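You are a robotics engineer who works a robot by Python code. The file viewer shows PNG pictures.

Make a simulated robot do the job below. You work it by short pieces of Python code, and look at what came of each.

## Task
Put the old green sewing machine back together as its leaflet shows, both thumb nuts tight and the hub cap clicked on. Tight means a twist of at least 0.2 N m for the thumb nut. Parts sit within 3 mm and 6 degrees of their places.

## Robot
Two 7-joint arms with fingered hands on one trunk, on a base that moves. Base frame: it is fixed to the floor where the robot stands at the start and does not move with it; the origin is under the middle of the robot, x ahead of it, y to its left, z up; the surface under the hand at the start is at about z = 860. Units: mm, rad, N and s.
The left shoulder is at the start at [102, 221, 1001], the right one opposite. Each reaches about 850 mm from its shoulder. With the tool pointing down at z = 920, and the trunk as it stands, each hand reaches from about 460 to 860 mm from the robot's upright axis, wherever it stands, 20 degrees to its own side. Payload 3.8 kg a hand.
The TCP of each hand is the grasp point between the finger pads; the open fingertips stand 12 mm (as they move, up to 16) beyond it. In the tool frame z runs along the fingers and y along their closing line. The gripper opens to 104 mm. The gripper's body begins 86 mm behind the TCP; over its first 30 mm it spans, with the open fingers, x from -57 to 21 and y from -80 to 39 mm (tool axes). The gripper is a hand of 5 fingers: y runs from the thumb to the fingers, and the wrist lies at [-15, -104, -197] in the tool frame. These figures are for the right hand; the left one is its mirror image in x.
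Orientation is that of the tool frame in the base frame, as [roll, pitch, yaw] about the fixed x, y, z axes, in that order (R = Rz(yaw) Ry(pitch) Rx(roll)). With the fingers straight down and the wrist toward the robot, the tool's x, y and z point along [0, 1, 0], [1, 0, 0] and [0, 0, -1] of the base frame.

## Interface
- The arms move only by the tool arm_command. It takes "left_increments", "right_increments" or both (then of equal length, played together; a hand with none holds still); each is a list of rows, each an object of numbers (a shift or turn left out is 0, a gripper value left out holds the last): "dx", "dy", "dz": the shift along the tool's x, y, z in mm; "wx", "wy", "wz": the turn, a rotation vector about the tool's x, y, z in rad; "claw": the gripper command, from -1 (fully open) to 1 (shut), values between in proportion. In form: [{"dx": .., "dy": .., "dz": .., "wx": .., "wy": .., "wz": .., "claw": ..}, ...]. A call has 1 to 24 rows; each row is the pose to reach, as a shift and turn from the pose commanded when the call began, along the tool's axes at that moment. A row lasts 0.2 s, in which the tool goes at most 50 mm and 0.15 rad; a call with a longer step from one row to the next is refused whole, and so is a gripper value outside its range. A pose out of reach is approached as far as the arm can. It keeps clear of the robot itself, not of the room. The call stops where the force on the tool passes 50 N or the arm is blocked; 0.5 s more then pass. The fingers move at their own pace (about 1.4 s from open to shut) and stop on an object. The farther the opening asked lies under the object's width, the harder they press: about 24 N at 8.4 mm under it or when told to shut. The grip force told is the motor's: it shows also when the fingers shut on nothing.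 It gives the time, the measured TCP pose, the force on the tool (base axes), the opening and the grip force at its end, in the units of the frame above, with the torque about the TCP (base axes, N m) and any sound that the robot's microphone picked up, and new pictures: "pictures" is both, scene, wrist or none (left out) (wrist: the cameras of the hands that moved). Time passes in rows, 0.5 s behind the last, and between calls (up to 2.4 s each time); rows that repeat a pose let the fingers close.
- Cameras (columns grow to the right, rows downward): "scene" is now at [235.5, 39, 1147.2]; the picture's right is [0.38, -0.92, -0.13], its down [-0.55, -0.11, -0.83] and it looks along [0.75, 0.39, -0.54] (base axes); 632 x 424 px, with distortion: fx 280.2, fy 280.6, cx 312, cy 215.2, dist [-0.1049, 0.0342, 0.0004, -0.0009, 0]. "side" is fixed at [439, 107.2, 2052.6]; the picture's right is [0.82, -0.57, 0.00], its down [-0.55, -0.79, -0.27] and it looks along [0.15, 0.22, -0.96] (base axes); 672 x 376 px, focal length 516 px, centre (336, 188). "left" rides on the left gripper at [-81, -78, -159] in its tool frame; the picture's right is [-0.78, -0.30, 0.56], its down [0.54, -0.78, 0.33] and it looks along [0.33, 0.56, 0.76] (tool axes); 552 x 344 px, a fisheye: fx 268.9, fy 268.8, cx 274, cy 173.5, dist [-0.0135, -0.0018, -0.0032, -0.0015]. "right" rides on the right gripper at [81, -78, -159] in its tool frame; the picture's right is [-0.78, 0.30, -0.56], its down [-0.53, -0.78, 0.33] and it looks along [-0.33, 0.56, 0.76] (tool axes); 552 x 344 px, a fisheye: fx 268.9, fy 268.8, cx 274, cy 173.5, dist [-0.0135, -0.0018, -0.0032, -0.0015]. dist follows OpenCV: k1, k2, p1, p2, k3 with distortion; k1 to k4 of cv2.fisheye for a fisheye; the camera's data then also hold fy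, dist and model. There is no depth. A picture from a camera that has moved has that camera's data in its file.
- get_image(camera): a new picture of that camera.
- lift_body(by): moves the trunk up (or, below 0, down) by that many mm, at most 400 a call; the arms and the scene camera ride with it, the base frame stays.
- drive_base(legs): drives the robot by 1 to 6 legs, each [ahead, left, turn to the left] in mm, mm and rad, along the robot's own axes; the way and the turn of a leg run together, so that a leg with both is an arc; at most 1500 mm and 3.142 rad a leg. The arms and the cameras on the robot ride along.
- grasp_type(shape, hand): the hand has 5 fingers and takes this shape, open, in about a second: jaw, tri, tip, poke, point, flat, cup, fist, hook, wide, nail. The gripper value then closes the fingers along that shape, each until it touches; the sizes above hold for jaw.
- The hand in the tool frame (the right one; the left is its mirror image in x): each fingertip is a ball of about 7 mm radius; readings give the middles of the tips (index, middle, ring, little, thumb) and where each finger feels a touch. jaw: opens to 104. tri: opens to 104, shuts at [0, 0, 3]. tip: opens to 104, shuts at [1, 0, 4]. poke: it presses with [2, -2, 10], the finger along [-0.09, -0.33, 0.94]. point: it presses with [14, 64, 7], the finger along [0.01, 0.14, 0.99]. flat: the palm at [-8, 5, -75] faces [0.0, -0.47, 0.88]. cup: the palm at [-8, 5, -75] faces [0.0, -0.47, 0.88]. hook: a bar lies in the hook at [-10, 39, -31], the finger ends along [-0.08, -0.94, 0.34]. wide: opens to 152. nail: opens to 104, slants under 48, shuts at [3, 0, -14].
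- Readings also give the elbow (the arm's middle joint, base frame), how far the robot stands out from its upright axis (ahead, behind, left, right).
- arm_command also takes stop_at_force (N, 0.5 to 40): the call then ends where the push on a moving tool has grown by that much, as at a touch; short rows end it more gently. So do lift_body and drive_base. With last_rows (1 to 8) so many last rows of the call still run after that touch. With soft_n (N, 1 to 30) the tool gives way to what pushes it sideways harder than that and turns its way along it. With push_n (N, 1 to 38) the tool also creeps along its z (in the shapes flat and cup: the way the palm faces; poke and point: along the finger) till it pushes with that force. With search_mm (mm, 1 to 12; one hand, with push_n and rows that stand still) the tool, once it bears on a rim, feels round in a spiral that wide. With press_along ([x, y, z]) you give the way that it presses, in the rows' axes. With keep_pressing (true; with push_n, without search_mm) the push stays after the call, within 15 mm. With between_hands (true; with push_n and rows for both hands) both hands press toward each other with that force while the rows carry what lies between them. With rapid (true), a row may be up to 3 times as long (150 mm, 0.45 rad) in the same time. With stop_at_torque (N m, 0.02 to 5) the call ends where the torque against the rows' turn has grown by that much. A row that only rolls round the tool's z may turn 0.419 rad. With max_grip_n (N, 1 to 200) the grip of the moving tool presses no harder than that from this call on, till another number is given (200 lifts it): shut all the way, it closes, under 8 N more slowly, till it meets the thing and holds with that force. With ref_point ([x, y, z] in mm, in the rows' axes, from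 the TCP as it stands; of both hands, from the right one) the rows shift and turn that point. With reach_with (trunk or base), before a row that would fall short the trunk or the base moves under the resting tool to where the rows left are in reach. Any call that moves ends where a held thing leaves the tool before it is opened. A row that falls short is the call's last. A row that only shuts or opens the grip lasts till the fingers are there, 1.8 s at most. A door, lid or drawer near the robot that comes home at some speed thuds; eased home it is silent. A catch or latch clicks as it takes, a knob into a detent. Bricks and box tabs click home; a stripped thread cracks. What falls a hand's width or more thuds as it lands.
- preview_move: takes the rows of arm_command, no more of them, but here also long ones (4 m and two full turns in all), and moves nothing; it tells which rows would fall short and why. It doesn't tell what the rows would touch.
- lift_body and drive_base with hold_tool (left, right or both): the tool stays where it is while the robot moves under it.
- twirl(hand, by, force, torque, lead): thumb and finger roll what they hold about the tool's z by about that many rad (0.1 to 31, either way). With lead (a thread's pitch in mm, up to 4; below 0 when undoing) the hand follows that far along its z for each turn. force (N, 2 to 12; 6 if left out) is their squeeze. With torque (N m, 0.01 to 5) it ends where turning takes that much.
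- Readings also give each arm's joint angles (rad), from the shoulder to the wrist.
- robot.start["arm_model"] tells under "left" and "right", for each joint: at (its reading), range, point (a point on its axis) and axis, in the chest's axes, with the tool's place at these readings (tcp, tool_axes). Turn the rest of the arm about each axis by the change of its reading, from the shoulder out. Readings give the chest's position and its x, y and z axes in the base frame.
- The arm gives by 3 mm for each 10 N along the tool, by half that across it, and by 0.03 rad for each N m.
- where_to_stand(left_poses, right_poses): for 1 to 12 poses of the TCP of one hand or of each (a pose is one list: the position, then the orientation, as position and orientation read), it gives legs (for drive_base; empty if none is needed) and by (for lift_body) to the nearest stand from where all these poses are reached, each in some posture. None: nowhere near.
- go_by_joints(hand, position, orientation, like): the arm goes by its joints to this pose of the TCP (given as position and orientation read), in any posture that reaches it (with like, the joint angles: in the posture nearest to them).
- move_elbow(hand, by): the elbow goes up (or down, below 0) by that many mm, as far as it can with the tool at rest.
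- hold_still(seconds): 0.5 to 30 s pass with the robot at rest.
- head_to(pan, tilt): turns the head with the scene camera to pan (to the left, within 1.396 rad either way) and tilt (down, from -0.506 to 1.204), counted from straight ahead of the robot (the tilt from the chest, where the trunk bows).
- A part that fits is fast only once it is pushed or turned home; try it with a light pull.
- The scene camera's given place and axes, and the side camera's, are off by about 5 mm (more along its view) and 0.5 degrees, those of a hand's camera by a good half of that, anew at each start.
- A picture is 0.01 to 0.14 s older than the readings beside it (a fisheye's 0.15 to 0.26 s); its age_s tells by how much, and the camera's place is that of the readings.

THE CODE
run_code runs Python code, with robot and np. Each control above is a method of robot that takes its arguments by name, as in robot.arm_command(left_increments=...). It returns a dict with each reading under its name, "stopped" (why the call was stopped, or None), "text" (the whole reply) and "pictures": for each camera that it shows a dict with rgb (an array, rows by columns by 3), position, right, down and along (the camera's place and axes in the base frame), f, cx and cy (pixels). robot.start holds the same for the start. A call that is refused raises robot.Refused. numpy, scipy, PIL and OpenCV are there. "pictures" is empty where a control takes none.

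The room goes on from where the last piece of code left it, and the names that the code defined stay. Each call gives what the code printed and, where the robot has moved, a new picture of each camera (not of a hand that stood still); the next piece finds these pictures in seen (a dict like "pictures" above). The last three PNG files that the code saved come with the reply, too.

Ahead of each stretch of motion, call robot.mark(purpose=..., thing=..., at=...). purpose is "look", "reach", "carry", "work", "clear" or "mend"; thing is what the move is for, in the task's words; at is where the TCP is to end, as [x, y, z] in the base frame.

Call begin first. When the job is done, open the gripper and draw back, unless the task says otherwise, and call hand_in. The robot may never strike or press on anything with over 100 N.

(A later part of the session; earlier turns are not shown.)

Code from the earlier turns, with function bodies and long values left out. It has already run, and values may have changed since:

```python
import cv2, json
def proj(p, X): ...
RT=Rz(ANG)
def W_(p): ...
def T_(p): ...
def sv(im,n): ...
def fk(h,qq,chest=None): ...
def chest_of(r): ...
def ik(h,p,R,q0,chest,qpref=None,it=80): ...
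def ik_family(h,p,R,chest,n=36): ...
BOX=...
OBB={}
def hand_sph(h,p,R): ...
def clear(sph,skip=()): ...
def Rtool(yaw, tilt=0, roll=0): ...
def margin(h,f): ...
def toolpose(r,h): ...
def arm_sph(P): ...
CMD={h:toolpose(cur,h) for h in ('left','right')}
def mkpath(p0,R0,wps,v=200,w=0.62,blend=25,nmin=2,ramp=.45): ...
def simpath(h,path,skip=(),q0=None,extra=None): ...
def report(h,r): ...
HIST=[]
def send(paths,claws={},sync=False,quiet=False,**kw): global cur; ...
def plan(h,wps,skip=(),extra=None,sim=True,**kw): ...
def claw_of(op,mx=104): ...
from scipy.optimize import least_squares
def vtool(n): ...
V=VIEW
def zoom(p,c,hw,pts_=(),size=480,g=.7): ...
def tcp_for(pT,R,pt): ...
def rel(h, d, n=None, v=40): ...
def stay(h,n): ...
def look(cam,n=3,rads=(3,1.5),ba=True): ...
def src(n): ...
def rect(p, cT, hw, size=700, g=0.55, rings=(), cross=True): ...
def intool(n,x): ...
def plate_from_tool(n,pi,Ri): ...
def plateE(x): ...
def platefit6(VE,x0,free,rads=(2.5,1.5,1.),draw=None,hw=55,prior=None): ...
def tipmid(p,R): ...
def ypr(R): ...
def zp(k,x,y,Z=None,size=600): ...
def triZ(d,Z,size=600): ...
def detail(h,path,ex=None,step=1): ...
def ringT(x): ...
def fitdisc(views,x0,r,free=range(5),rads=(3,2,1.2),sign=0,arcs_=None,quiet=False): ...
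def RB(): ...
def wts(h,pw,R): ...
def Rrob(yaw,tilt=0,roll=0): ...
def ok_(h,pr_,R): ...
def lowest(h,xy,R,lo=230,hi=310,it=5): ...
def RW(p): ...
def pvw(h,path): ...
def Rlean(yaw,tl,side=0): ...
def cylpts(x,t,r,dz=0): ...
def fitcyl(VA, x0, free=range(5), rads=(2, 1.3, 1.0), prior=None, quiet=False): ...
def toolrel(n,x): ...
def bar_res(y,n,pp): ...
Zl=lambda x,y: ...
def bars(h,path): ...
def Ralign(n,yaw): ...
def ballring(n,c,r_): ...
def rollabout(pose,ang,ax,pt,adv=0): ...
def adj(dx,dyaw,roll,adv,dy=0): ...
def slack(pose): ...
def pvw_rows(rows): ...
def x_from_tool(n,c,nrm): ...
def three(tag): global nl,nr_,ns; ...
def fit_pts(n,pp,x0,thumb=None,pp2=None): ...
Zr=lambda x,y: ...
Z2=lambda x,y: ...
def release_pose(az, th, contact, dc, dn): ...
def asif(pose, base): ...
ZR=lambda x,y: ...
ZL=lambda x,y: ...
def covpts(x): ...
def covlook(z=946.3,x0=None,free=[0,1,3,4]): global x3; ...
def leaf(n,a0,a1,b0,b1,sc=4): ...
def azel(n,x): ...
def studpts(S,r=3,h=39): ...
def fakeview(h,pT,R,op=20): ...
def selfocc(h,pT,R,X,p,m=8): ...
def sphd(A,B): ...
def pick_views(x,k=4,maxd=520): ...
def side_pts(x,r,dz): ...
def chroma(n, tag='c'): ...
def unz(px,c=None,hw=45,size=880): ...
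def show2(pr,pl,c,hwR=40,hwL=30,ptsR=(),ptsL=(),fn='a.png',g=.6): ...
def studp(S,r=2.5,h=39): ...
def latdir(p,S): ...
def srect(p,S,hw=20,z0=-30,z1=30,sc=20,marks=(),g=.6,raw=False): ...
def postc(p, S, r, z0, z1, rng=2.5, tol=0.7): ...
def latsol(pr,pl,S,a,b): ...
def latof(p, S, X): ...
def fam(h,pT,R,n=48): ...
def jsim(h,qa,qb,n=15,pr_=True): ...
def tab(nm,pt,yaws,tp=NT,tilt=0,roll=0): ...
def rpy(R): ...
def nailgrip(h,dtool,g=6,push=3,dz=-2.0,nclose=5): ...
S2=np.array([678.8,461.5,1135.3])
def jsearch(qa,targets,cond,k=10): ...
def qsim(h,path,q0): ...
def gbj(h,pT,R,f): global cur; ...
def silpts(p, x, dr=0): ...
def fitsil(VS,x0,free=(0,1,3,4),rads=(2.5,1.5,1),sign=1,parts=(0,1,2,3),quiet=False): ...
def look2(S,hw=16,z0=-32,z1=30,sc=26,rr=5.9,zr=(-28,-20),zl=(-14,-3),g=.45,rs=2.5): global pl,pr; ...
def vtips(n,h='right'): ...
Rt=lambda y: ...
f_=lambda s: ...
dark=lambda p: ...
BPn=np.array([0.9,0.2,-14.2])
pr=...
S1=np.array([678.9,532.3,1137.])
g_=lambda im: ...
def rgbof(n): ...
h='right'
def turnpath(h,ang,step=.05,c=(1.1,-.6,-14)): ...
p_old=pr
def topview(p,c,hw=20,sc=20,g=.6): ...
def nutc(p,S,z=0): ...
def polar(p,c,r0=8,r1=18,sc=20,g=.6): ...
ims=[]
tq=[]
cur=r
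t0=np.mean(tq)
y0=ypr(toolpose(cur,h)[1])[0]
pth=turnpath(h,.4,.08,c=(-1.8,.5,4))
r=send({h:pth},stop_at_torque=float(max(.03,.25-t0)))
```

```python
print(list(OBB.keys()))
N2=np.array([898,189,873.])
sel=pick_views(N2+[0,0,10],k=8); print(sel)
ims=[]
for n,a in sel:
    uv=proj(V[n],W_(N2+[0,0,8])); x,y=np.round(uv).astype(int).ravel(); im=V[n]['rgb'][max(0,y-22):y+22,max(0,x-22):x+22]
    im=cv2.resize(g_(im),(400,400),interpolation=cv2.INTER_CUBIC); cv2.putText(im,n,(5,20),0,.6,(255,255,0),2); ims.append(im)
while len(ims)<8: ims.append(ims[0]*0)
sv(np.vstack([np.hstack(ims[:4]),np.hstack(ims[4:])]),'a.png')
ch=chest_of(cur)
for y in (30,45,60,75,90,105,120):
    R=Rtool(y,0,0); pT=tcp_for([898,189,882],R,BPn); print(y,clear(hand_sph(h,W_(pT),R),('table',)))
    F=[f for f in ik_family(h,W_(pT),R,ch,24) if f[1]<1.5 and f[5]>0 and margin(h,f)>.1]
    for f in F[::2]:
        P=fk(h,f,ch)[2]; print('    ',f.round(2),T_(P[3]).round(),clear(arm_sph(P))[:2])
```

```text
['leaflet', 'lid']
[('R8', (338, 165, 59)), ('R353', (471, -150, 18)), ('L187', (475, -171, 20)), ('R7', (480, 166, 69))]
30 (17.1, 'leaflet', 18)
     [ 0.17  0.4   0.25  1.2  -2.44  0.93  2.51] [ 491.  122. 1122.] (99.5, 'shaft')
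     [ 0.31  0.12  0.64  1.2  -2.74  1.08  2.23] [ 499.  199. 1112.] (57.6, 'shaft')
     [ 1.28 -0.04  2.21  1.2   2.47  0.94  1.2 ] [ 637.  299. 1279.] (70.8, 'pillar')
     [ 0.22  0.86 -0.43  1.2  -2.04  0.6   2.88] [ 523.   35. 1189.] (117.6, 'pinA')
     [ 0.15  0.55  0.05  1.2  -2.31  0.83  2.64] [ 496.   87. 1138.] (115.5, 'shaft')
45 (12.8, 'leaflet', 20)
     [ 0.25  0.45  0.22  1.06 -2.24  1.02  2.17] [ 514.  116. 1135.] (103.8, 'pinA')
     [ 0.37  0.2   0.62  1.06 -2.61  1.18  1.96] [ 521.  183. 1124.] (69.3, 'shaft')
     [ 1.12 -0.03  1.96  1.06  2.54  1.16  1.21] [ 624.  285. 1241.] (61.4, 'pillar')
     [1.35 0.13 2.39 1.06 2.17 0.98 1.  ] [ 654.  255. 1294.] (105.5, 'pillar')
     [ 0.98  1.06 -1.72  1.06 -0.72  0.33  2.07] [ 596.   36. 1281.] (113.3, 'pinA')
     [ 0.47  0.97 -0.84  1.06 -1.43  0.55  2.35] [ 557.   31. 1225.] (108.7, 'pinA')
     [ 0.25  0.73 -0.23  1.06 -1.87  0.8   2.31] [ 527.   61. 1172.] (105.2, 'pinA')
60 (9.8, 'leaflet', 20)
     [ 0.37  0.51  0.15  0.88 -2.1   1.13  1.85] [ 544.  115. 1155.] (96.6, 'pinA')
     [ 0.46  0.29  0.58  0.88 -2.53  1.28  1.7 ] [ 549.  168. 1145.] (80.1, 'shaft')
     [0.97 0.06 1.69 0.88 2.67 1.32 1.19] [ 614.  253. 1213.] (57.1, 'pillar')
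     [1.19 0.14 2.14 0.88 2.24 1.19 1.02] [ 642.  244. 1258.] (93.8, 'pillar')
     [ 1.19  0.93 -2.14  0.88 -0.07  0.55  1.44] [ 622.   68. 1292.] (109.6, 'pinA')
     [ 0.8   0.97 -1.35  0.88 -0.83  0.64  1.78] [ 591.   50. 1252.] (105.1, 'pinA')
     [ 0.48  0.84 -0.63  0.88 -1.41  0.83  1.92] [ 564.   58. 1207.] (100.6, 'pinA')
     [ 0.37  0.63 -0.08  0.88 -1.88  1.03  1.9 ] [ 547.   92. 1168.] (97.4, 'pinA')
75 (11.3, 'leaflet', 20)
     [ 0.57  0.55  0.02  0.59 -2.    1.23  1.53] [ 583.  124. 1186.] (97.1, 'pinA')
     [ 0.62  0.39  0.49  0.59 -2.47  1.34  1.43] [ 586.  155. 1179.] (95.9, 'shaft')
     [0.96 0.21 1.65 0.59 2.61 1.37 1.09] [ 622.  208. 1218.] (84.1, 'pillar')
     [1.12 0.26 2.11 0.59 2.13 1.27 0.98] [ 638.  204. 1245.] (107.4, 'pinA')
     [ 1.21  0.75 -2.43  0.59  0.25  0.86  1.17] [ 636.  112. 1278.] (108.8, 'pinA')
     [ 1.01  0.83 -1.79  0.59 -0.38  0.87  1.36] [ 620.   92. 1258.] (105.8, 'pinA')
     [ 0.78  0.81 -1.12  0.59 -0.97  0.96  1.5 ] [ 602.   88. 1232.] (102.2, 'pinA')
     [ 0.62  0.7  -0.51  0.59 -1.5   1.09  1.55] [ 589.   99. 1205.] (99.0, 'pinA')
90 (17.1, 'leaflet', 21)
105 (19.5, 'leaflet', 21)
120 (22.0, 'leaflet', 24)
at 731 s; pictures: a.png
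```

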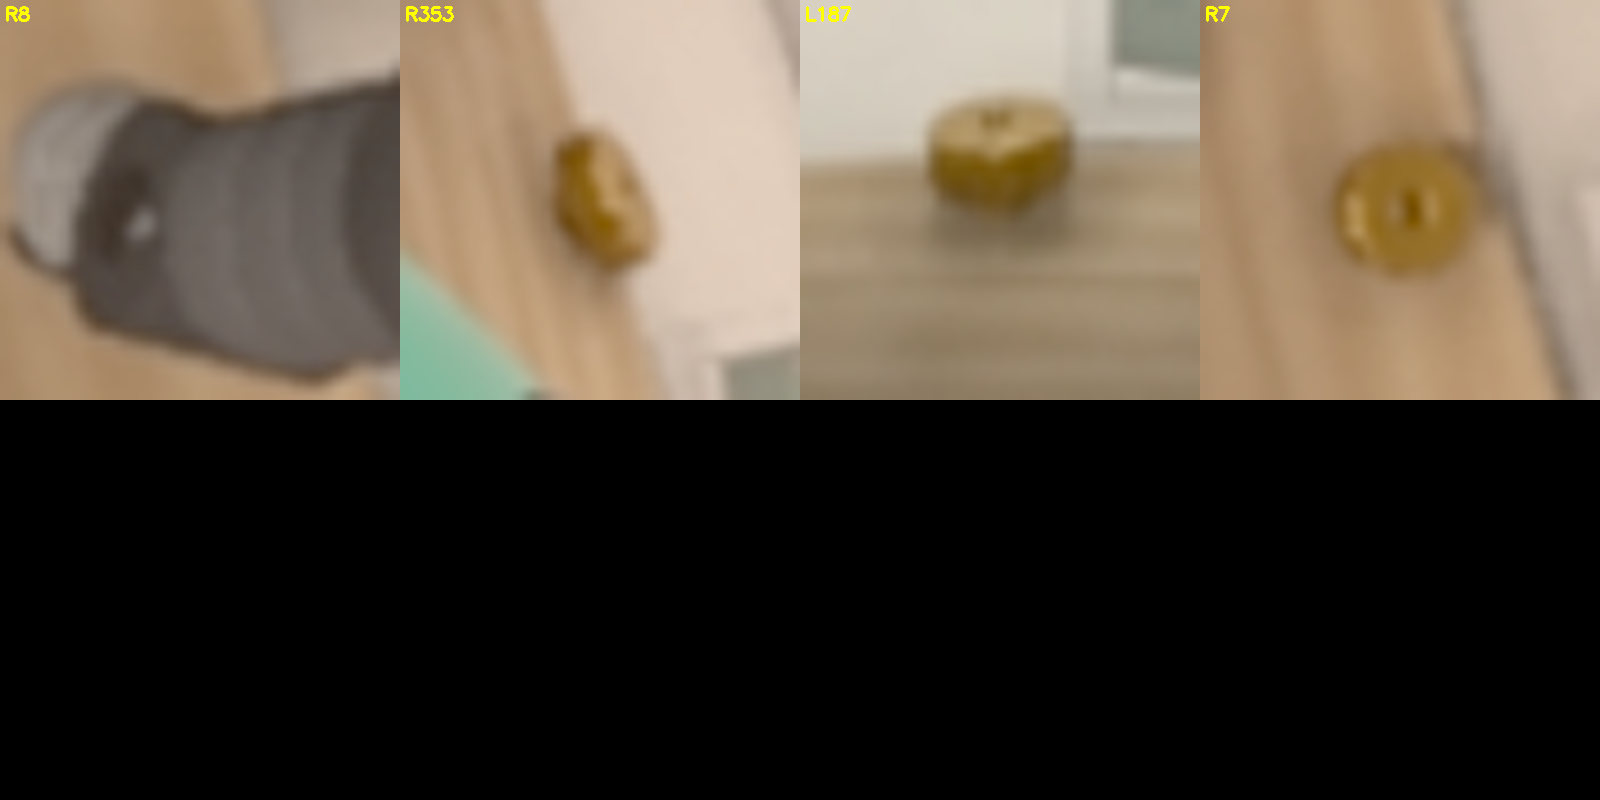

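```python
print(OBB['leaflet'])
p0,R0_=CMD[h]
Rp=Rtool(68,0,0); pg=tcp_for([898,189,882.3],Rp,BPn); print(pg)
up=[(T_(p0)+[0,0,32],Rtool(136,0,0))]
go=[([740,450,1165],Rtool(120,0,0)),([840,270,1110],Rtool(85,0,0)),(pg+[-8,6,110],Rp),(pg+[0,0,32],Rp)]
pa_=mkpath(p0,R0_,[(W_(a),b) for a,b in up+go+[(pg,Rp)]])
Q,ok,mg,ca,stp=qsim(h,pa_,cur['right_joint angles']); print(Q[-1],ok,mg,ca,stp,Q[:,1].max())
simpath(h,pa_[4:],skip=('stud1','table'),q0=Q[3])
Rs=Rtool(132,0,0); ps2=tcp_for(S2+[0,0,10],Rs,[1.1,-.9,-4.9])
back=[(pg+[0,0,40],Rp),(pg+[-15,10,130],Rp),([830,280,1110],Rtool(90,0,0)),([730,410,1165],Rtool(120,0,0)),(ps2+[0,0,15],Rs),(ps2,Rs)]
pb_=mkpath(W_(pg),Rp,[(W_(a),b) for a,b in back])
Q2,ok,mg,ca,stp=qsim(h,pb_,Q[-1]); print(Q2[-1],ok,mg,ca,stp,Q2[:,1].max())
simpath(h,pb_,skip=('table',),q0=Q[-1])
for y in (100,120,140,160,180): 
    R=Rtool(y,0,0); pT=tcp_for(S2+[0,0,-5],R,BPn); print(y,clear(hand_sph(h,W_(pT),R),('stud2',)), ik(h,W_(pT),R,Q2[-1],ch))
```

```text
(array([1013.,  -27.,  996.]), array([[ 0.5 ,  0.  ,  0.86],
       [ 0.  ,  1.  ,  0.  ],
       [-0.86,  0.  ,  0.5 ]]), array([152., 211.,   3.]))
[898.76 188.48 868.1 ]
[ 0.93  0.92 -1.58  0.74 -0.59  0.75  1.54] True 0.7099405028326852 105.3 0.17024470357020272 1.3181374868012192
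 sim right rows 14 ik True hand (9.7, 'leaflet', 20, 13) arm (105.3, 'pinA', 11, 13) jmargin 0.71 elbow [ 607.   68. 1258.] q [ 0.93  0.92 -1.58  0.74 -0.59  0.75  1.54]
[ 1.53  0.9  -1.64  1.81 -1.04  1.16  1.99] True 0.6970330112413949 113.7 0.1810298123656049 1.3140419707963726
 sim right rows 16 ik True hand (14.1, 'leaflet', 20, 0) arm (113.7, 'pinA', 11, 0) jmargin 0.70 elbow [ 646.   88. 1369.] q [ 1.53  0.9  -1.64  1.81 -1.04  1.16  1.99]
100 (24.3, 'stud1', 15) (array([ 1.57,  1.05, -1.77,  2.04, -1.37,  0.8 ,  2.65]), True)
120 (33.8, 'stud1', 18) (array([ 1.51,  0.96, -1.69,  1.89, -1.14,  0.99,  2.18]), True)
140 (30.3, 'stud1', 18) (array([ 1.49,  0.85, -1.65,  1.74, -1.03,  1.22,  1.83]), True)
160 (26.5, 'stud1', 20) (array([ 1.48,  0.72, -1.64,  1.61, -0.99,  1.43,  1.54]), True)
180 (29.9, 'stud1', 20) (array([ 1.49,  0.6 , -1.65,  1.51, -1.01,  1.63,  1.28]), True)
at 731 s; pictures: none, as the robot has not moved
```

```python
BOX['nut1']=([665,519,1105],[693,546,1138])
robot.mark(purpose='clear',thing='thumb nut',at=[float(x) for x in p0+np.array([0,0,32])])
r=send({h:stay(h,1)},{h:claw_of(48)})
robot.mark(purpose='reach',thing='second thumb nut',at=[float(x) for x in W_(pg)])
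go=[([740,450,1168],Rtool(120,0,0)),([840,270,1110],Rtool(85,0,0)),(pg+[-8,6,115],Rp),(pg+[0,0,45],Rp)]
path=plan(h,up+go,skip=('stud1','nut1'),v=220)
r=send({h:path})
r=robot.grasp_type(shape='nail',hand='right'); cur=r; HIST.append(r); report(h,r)
pr=look('right'); print(cur['right_joint angles'])
x=fitsil([pr['name']],[898,189,877.5,9.5,13],free=(0,1),sign=1)
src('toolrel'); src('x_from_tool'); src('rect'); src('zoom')
```

```text
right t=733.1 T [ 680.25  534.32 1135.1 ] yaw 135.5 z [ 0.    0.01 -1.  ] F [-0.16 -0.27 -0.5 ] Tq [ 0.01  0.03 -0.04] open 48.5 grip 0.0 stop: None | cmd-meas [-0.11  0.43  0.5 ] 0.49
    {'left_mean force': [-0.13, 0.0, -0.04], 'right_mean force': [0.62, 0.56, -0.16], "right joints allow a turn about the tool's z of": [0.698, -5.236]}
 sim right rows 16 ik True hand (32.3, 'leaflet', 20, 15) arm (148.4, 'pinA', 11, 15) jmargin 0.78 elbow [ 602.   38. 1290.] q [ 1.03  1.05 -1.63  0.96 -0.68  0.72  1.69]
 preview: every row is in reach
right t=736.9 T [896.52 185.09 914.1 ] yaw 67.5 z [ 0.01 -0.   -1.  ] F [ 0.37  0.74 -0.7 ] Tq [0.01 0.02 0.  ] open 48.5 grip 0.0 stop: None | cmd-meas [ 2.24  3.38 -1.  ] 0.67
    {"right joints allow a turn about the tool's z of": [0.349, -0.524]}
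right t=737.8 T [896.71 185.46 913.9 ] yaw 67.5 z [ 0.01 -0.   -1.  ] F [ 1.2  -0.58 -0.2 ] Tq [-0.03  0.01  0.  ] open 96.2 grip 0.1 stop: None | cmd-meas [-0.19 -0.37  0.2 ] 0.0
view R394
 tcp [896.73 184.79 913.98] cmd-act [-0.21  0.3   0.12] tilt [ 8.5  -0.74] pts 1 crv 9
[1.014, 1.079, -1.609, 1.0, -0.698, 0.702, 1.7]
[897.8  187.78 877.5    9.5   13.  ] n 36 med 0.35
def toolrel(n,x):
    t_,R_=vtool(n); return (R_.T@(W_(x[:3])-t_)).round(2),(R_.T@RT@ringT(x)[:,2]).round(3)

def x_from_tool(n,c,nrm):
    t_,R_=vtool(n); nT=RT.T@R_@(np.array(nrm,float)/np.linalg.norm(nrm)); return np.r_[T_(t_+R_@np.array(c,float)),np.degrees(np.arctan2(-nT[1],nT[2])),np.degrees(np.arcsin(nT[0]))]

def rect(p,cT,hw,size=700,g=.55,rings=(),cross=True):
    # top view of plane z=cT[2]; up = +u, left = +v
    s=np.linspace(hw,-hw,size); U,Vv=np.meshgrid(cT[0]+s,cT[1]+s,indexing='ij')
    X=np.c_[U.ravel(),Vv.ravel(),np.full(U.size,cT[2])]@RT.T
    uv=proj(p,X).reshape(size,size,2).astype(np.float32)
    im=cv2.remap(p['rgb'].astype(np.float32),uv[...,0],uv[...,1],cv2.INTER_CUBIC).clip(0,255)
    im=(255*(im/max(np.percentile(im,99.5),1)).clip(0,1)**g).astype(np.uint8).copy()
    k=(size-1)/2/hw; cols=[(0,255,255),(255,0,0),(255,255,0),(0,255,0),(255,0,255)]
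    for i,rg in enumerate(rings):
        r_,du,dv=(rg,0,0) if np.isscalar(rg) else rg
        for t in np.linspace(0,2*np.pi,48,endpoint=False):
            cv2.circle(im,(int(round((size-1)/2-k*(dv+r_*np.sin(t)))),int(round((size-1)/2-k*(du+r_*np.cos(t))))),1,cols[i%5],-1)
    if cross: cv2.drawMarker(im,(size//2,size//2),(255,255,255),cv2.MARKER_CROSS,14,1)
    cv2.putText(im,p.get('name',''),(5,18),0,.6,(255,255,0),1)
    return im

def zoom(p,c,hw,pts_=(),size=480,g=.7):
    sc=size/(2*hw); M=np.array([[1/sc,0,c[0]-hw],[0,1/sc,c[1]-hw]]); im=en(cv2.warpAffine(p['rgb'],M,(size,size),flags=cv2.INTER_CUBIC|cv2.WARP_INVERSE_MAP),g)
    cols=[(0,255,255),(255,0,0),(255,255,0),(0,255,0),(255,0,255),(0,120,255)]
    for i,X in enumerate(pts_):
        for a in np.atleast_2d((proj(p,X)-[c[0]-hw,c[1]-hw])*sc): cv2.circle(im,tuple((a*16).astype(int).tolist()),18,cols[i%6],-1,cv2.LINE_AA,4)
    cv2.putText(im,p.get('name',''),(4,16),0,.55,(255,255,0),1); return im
at 739 s; pictures: scene, right, side
```

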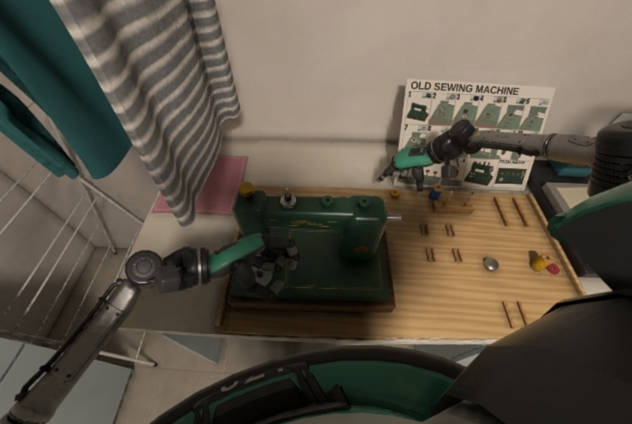

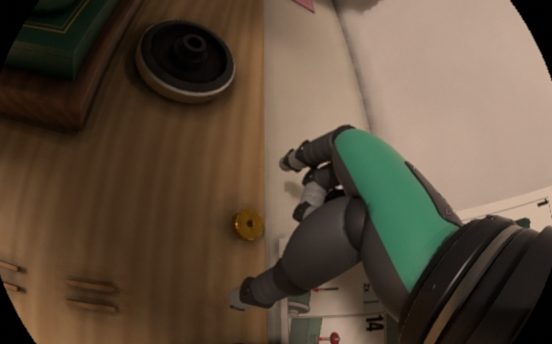

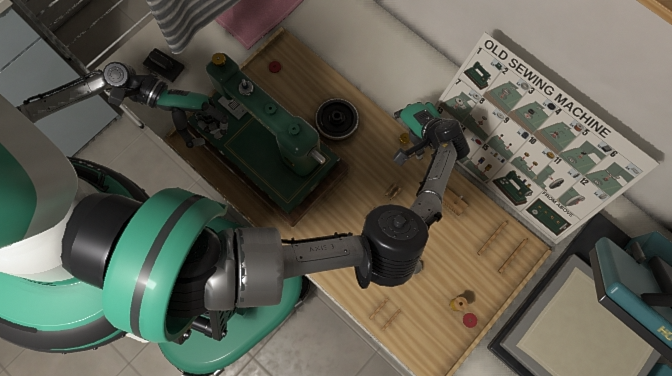

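```python
c=proj(pr,W_([x[0],x[1],883])).ravel()
for nm,xx in (('a',x),): pass
x2=fitsil([pr['name']],[898,188,877.5,9.5,13],free=(0,1,4),sign=1)
sv(np.hstack([zoom(pr,c,28,silpts(pr,x),size=800),rect(pr,[x[0],x[1],887],24,800,rings=(13,2.7))]),'a.png')
print(toolrel(pr['name'],np.r_[x[:2],882.3,0,0]))
```

```text
[896.49 188.13 877.5    9.5   12.09] n 57 med 0.24
(array([ 0.41,  3.09, 31.69]), array([-0.01,  0.  , -1.  ]))
at 739 s; pictures: a.png
```

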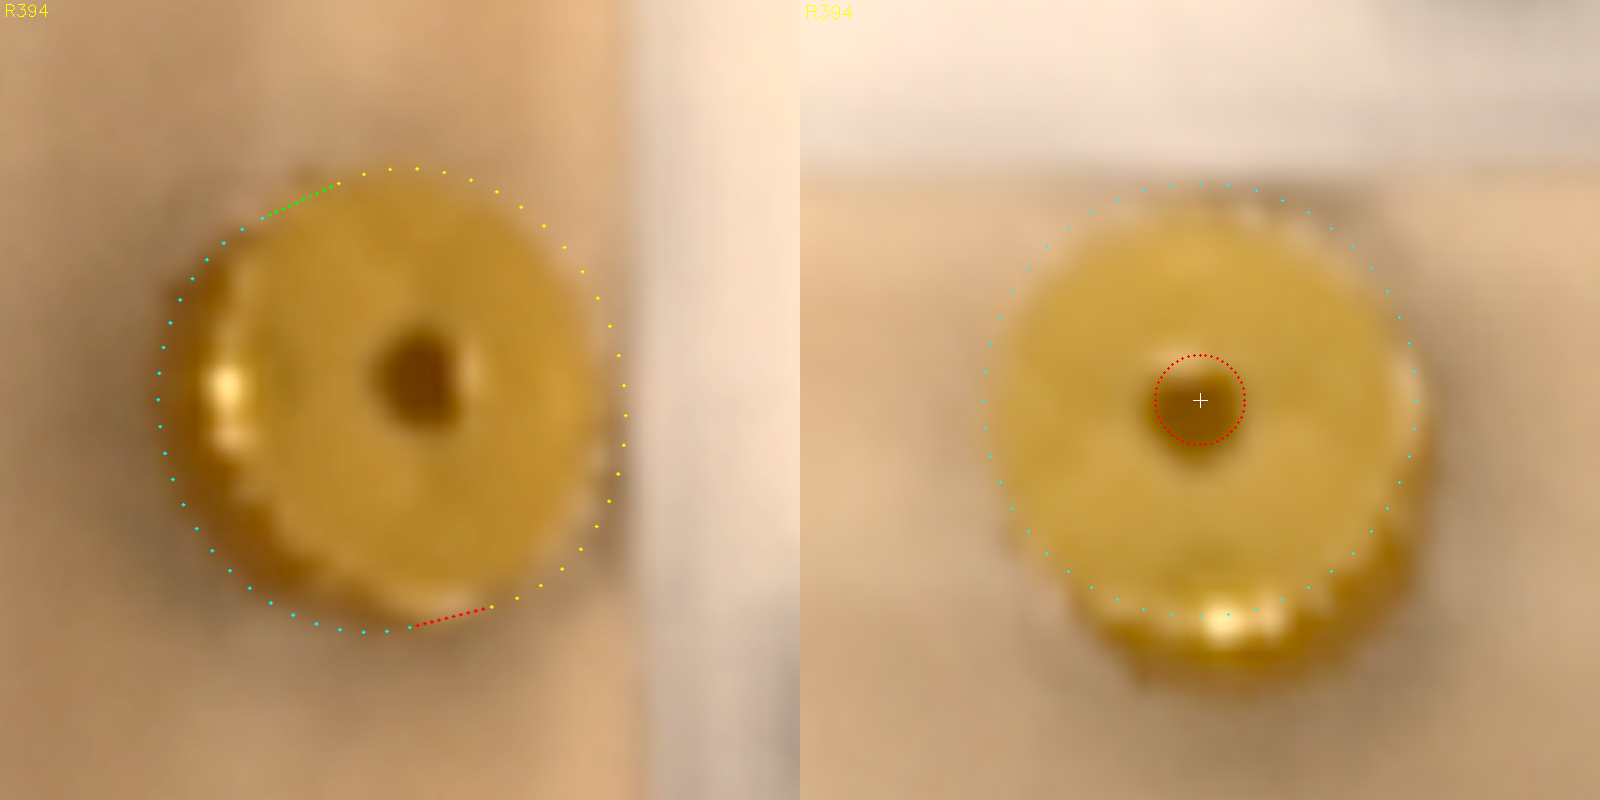

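```python
t_,R_=vtool(pr['name'])
pg=tcp_for([897.0,188.0,882.4],Rp,[.9,-.5,-14.2]); tgt=pg+T_(CMD[h][0]-t_); print(pg,tgt)
path=plan(h,[(tgt+[0,0,12],Rp),(tgt+[0,0,1.0],Rp)],v=60,blend=6,skip=('table',))
r=send({h:path},{h:claw_of(34)})
pr=look('right',ba=False); print(cur['right_fingertips'])
def pixof(n,S): return proj(V[n],W_(S)).ravel()
def holepix(p,c0,hw=8):
    im=cv2.GaussianBlur(p['rgb'].astype(np.float32).sum(2),(0,0),.8); x0,y0=np.round(c0).astype(int); w=im[y0-hw:y0+hw+1,x0-hw:x0+hw+1]; i,j=np.unravel_index(np.argmin(w),w.shape)
    yy,xx=np.mgrid[:w.shape[0],:w.shape[1]]; ww=np.clip(np.median(w)*.9-w,0,None)*(np.hypot(yy-i,xx-j)<4); return np.array([x0-hw+(ww*xx).sum()/ww.sum(),y0-hw+(ww*yy).sum()/ww.sum()])
ref=holepix(V['R357'],[282,216],5); print('ref',ref, holepix(pr,pixof(pr['name'],[897,188,887]),6))
sv(np.hstack([zoom(V['R357'],ref,45,size=800),zoom(pr,ref,45,size=800)]),'a.png'); print(vtips(pr['name']))
```

```text
[898.02 188.13 868.2 ] [897.82 188.43 868.32]
 sim right rows 6 ik True hand (11.1, 'leaflet', 20, 5) arm (106.3, 'pinA', 11, 5) jmargin 0.72 elbow [ 606.   65. 1258.] q [ 0.92  0.92 -1.56  0.76 -0.61  0.74  1.56]
 preview: every row is in reach
right t=742.5 T [898.43 190.3  869.9 ] yaw 67.9 z [-0.  0. -1.] F [ 0.57 -0.64 -0.1 ] Tq [-0.01  0.01 -0.01] open 34.3 grip 0.1 stop: None | cmd-meas [-0.61 -1.87 -0.58] 0.21
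    {"right joints allow a turn about the tool's z of": [0.524, -0.175]}
view R395
 tcp [897.71 189.8  870.41] cmd-act [ 0.11 -1.37 -1.09] tilt [-1.91  1.17] pts 0 crv 0
[[1.5, 23.1, -14.4], [-8.1, -4.3, -47.6], [-25.2, -7.3, -56.7], [-35.6, -8.3, -63.1], [1.9, -23.9, -14.4]]
ref [280.4  216.08] [280.03 217.48]
[[906.79 212.12 884.82]
 [888.76 168.71 884.8 ]]
at 742 s; pictures: scene, right, side, a.png
```

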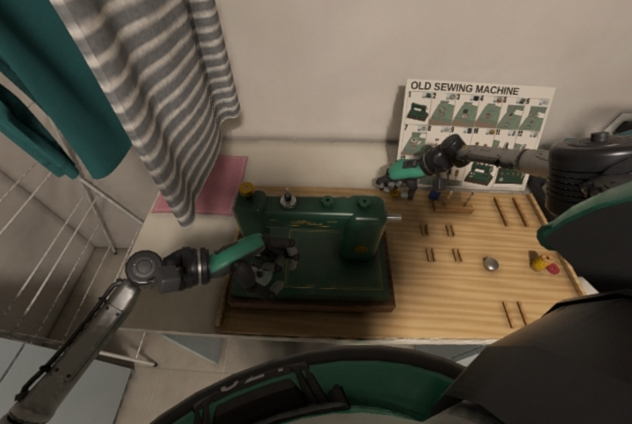

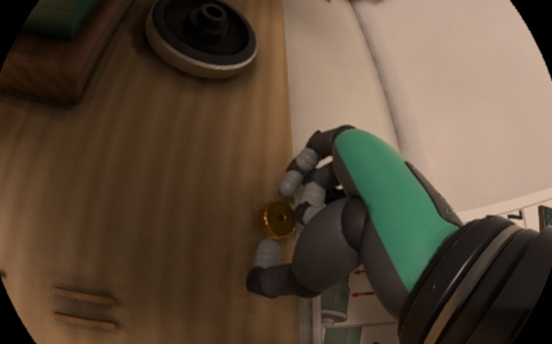

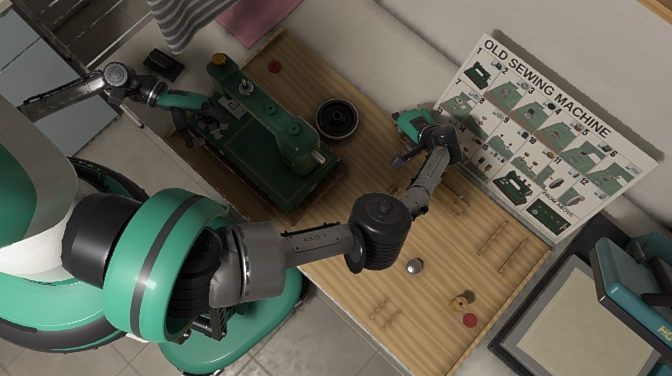

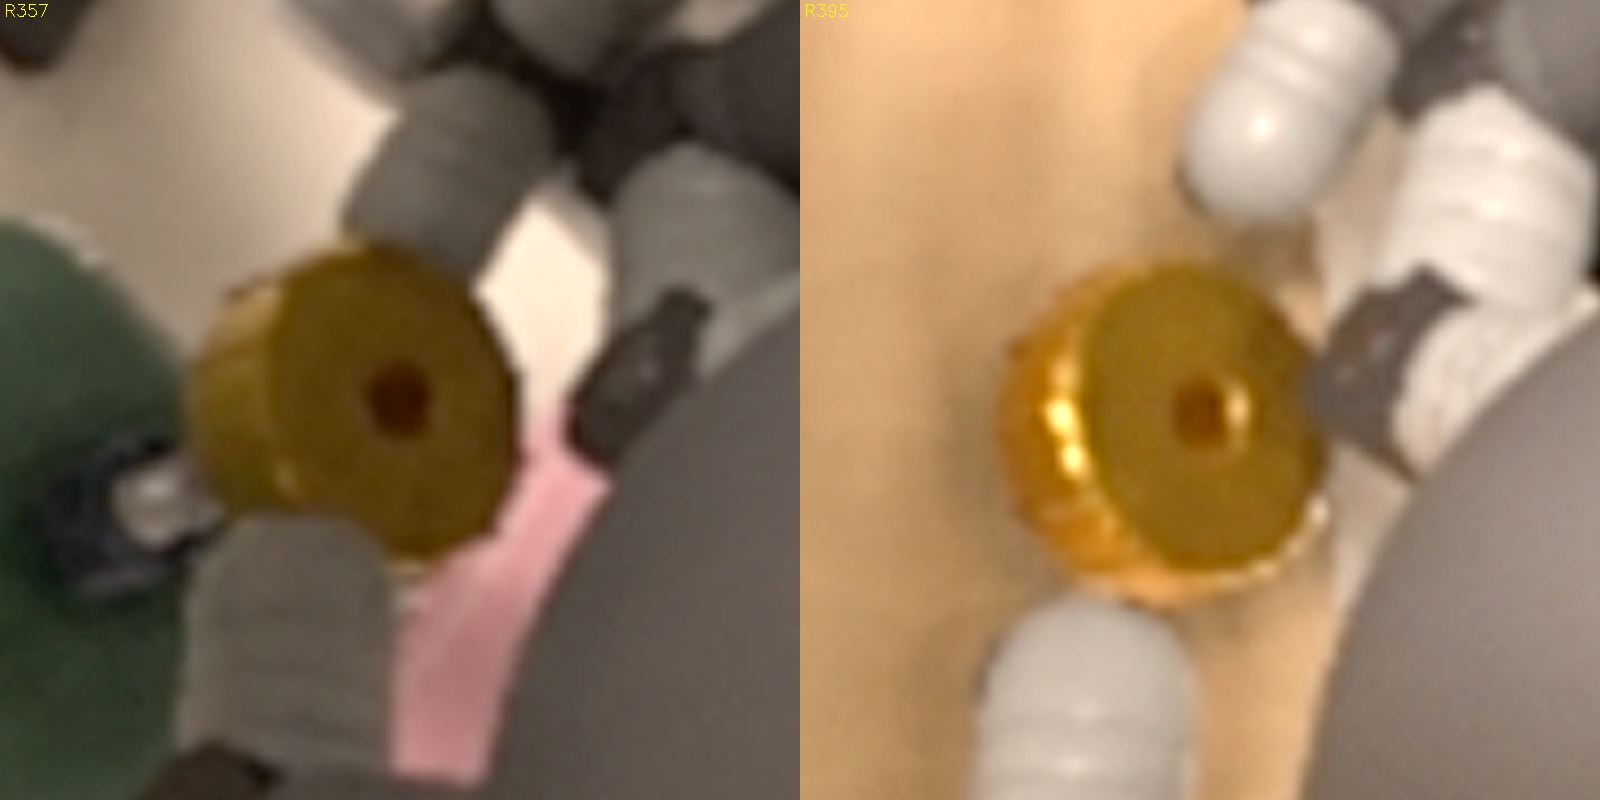

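```python
def toolxy(n,pix,ztool):
    t_,R_=vtool(n); f=lambda a:proj(V[n],t_+R_@np.array([a[0],a[1],ztool])).ravel()-pix
    return least_squares(f,[0,0]).x
a0=toolxy('R357',ref,-19.0); a1=toolxy(pr['name'],ref+[.9,1.3],-19.0+2.0); print(a0,a1)
d=T_(Rp@np.r_[a1-a0,0]); d[2]=-1.8; print(d)
r=send({h:rel(h,d,n=2)+rel(h,d,n=1)},stop_at_force=2.5)
pr=look('right',ba=False); print(holepix(pr,ref,6))
sv(np.hstack([zoom(V['R357'],ref,45,size=800),zoom(pr,ref,45,size=800)]),'a.png')
```

```text
[ 1.69 -1.31] [-0.41 -0.71]
[ 2.17 -0.22 -1.8 ]
right t=743.2 T [900.52 187.78 867.9 ] yaw 67.9 z [-0.  0. -1.] F [0.22 0.05 0.  ] Tq [-0.01 -0.01 -0.03] open 33.8 grip 0.0 stop: None | cmd-meas [-0.53  0.43 -0.38] 0.21
    {"right joints allow a turn about the tool's z of": [0.524, -0.175]}
view R396
 tcp [900.17 188.2  868.14] cmd-act [-0.18  0.01 -0.62] tilt [-2.31 -0.01] pts 0 crv 0
[285.73 211.  ]
at 743 s; pictures: scene, side, a.png
```

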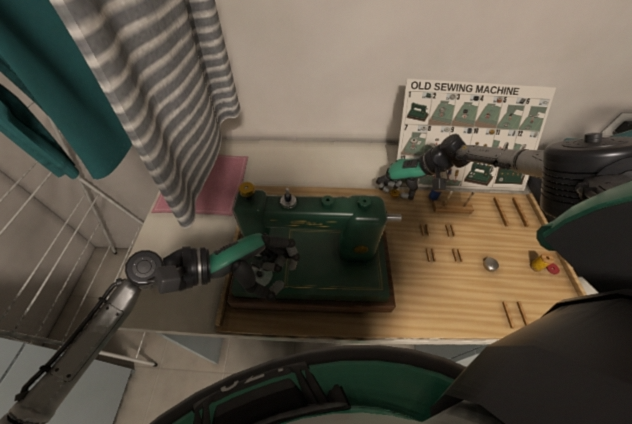

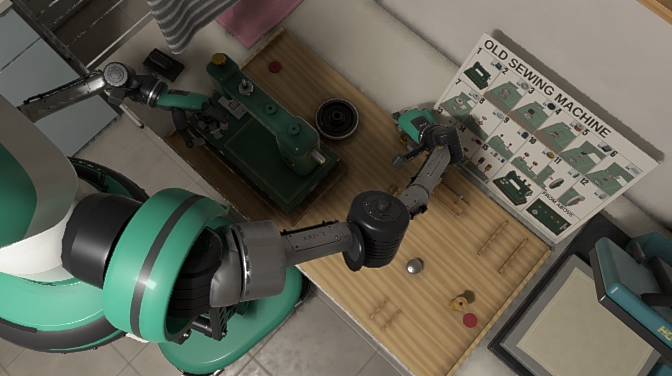

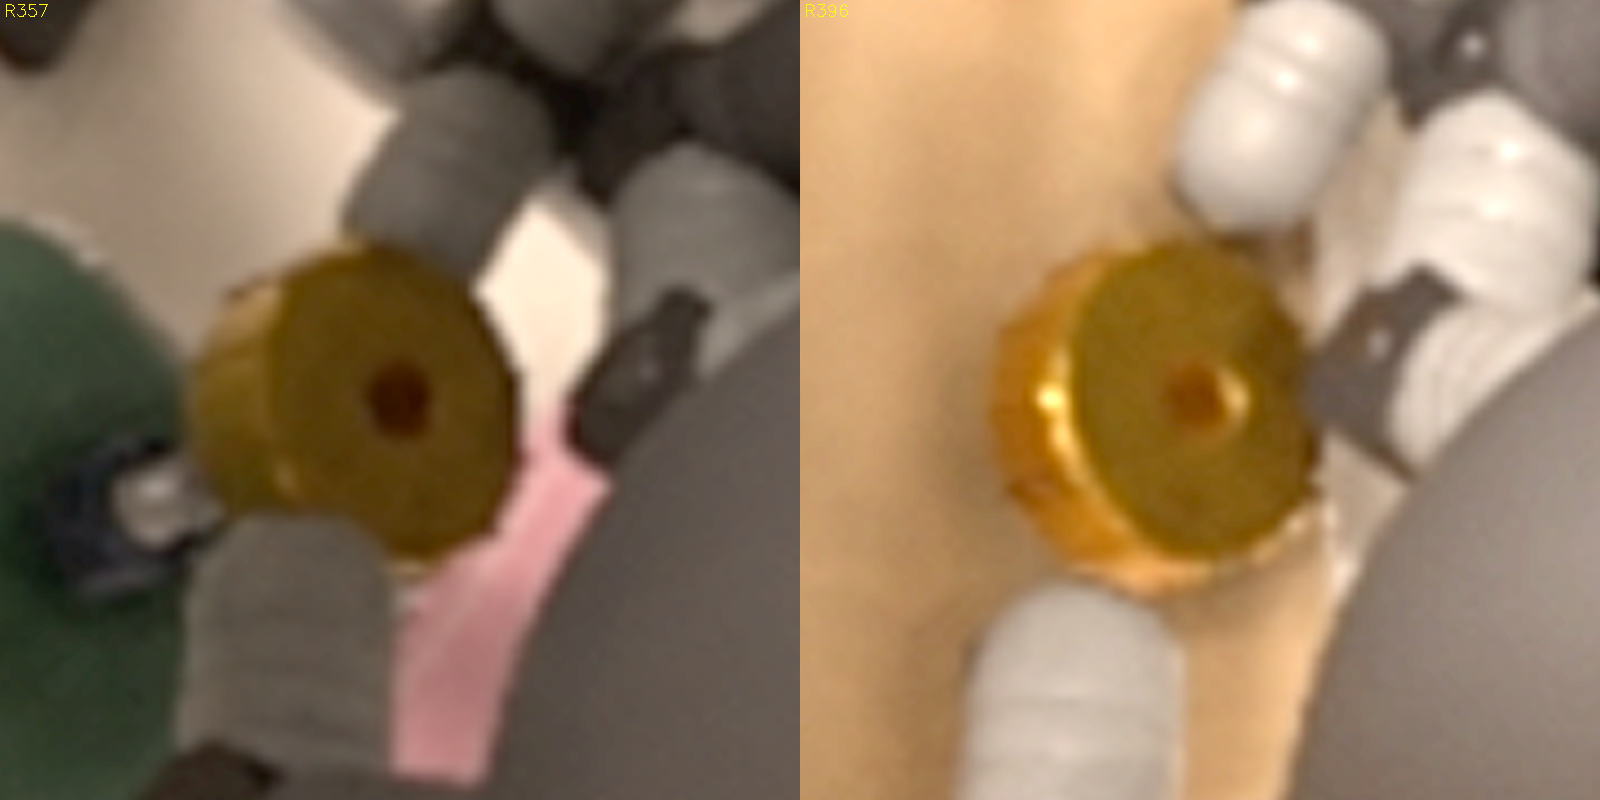

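```python
r=send({h:stay(h,1)},{h:1.0},max_grip_n=8); print(r['right_fingertips'])
if r['right_opening']>15 and r['right_finger_force']>5:
    robot.mark(purpose='carry',thing='second thumb nut',at=[float(x) for x in W_(ps2)])
    r=send({h:rel(h,[0,0,32],n=4)})
pr=look('right',ba=False)
sv(np.hstack([zoom(V['R357'],ref,45,size=800),zoom(pr,ref,45,size=800)]),'a.png')
```

```text
right t=744.5 T [900.42 187.8  867.7 ] yaw 67.9 z [-0.  0. -1.] F [-0.03 -1.02  1.4 ] Tq [-0.    0.04  0.  ] open 20.7 grip 7.9 stop: None | cmd-meas [-0.43  0.41 -0.18] 0.21
    {'left_mean force': [-0.16, -0.04, -0.08], 'right_mean force': [0.19, -0.06, 0.21], 'right_touch': [[2.0, 12.3, -11.8], None, None, None, [3.9, -14.0, -14.0]], "right joints allow a turn about the tool's z of": [0.524, -0.175]}
[[3.4, 17.4, -13.9], [-9.2, -4.0, -52.1], [-25.4, -6.6, -59.4], [-36.2, -7.8, -65.5], [2.6, -19.3, -15.0]]
right t=745.7 T [901.52 189.5  899.2 ] yaw 68.2 z [-0. -0. -1.] F [-0.62 -0.47 -0.7 ] Tq [ 0.02 -0.02  0.03] open 19.2 grip 8.5 stop: None | cmd-meas [-1.53 -1.29  0.32] 0.22
    {'right_touch': [[2.4, 11.8, -12.0], None, None, None, [3.3, -13.3, -14.3]], "right joints allow a turn about the tool's z of": [0.524, -0.349]}
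view R397
 tcp [900.18 189.28 899.67] cmd-act [-0.19 -1.07 -0.16] tilt [-2.26 -0.15] pts 0 crv 0
at 746 s; pictures: scene, right, side, a.png
```

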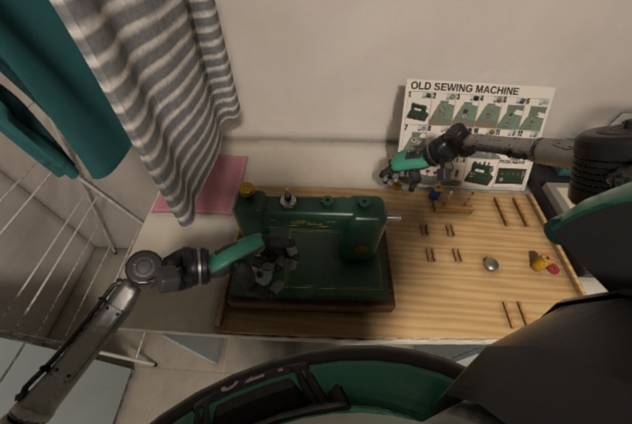

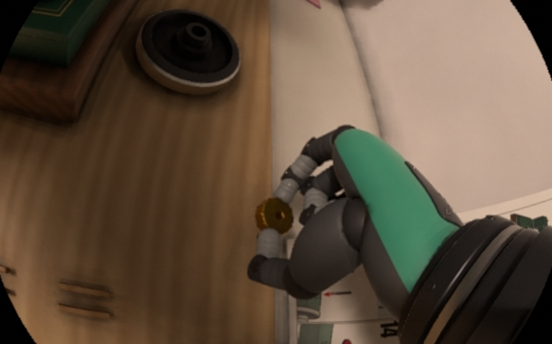

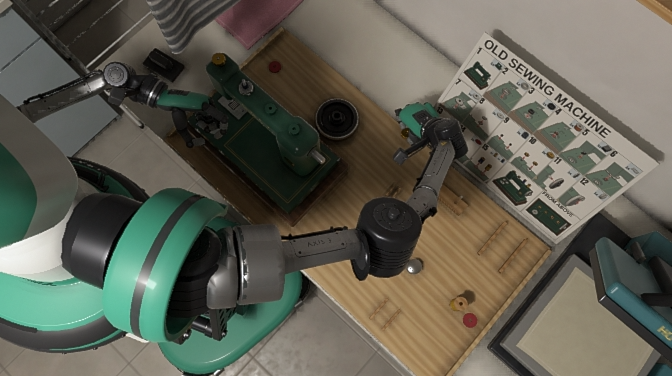

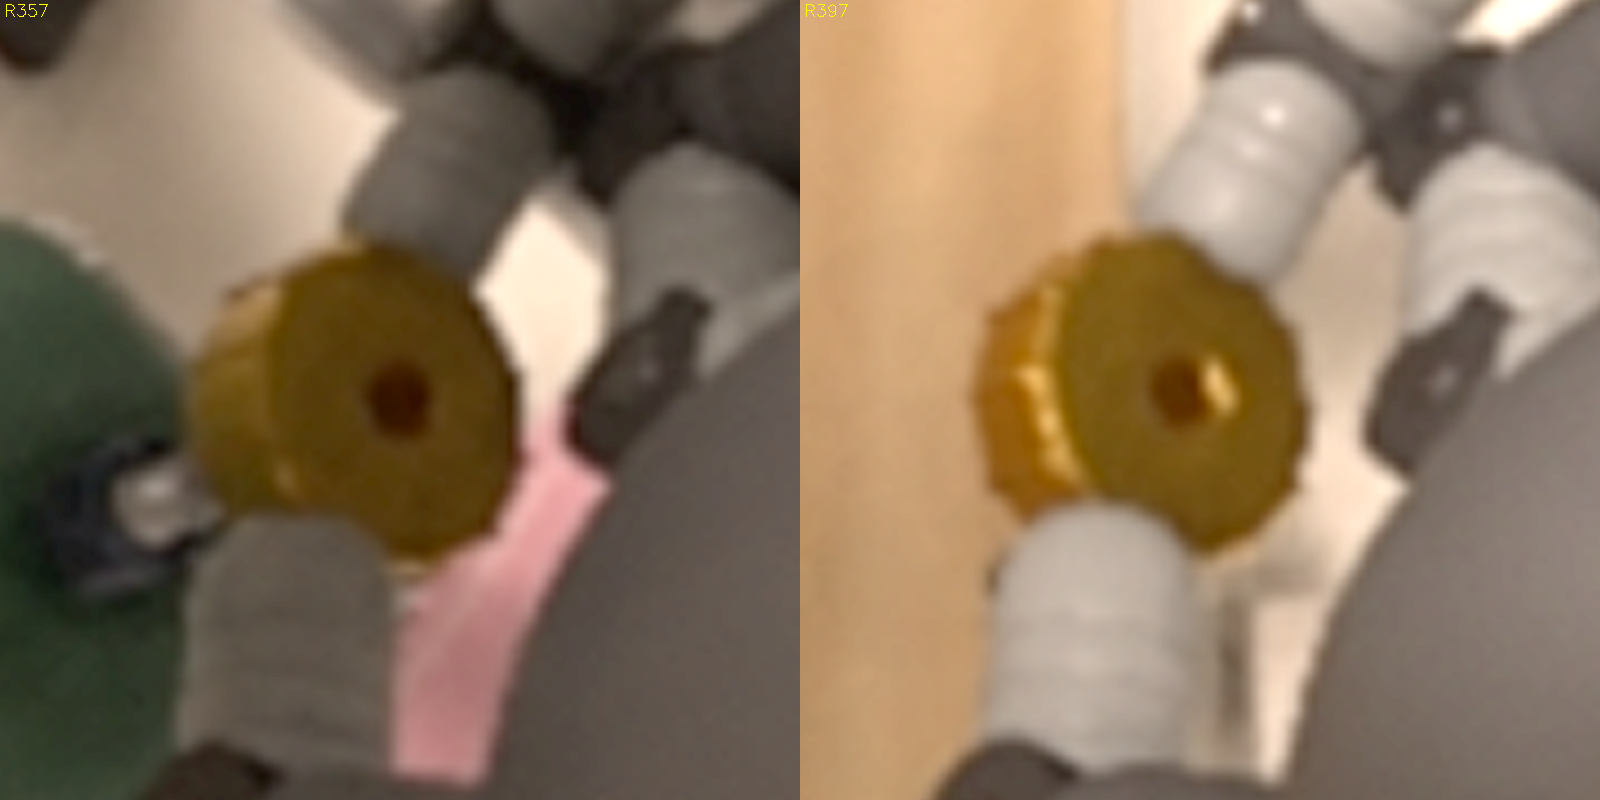

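```python
NB2=np.array([2.2,-.6,-4.9])
Rs=Rtool(104,0,0); ps2=tcp_for(S2+[0,0,8],Rs,NB2); print(ps2)
back=[(pg+[-15,10,130],Rp),([830,280,1110],Rtool(85,0,0)),([735,400,1166],Rtool(100,0,0)),(ps2+[0,0,20],Rs),(ps2,Rs)]
path=plan(h,back,v=170,extra=[[2,0,-12,14]],skip=('stud2',))
Q2,ok,mg,ca,stp=qsim(h,path,cur['right_joint angles']); print(Q2[-1],ok,mg,ca,stp,Q2[:,1].max())
if ok and Q2[:,1].max()<1.45:
    r=send({h:path}); print(r['right_joint angles'])
    a,b=look2(S2)
```

```text
[ 680.79  462.61 1138.4 ]
 sim right rows 18 ik True hand (29.1, 'leaflet', 20, 0) arm (142.0, 'pinA', 11, 0) jmargin 0.43 elbow [ 627.   51. 1370.] q [ 1.53  1.04 -1.65  2.01 -1.31  0.9   2.57]
 preview: every row is in reach
[ 1.52  1.04 -1.65  2.02 -1.31  0.91  2.57] True 0.4317341902554923 142.1 0.13670591119543007 1.3351134817284234
right t=749.6 T [ 681.71  464.05 1138.8 ] yaw 103.7 z [-0. -0. -1.] F [ 0.27 -0.16 -0.8 ] Tq [0.01 0.02 0.02] open 19.1 grip 8.0 stop: None | cmd-meas [-0.92 -1.43 -0.4 ] 0.44
    {'right_touch': [[2.0, 11.7, -12.3], None, None, None, [2.6, -12.6, -14.5]], "right joints allow a turn about the tool's z of": [0.175, -5.76]}
[1.55, 1.03, -1.669, 2.009, -1.295, 0.904, 2.574]
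view R398
 tcp [ 681.64  464.17 1138.74] cmd-act [-0.85 -1.56 -0.34] tilt [-4.33 -3.44] pts 3 crv 0
view L399
(np.float64(-2.05), np.float64(3.3)) (np.float64(-0.55), np.float64(2.35))
at 750 s; pictures: scene, right, side, a.png
```

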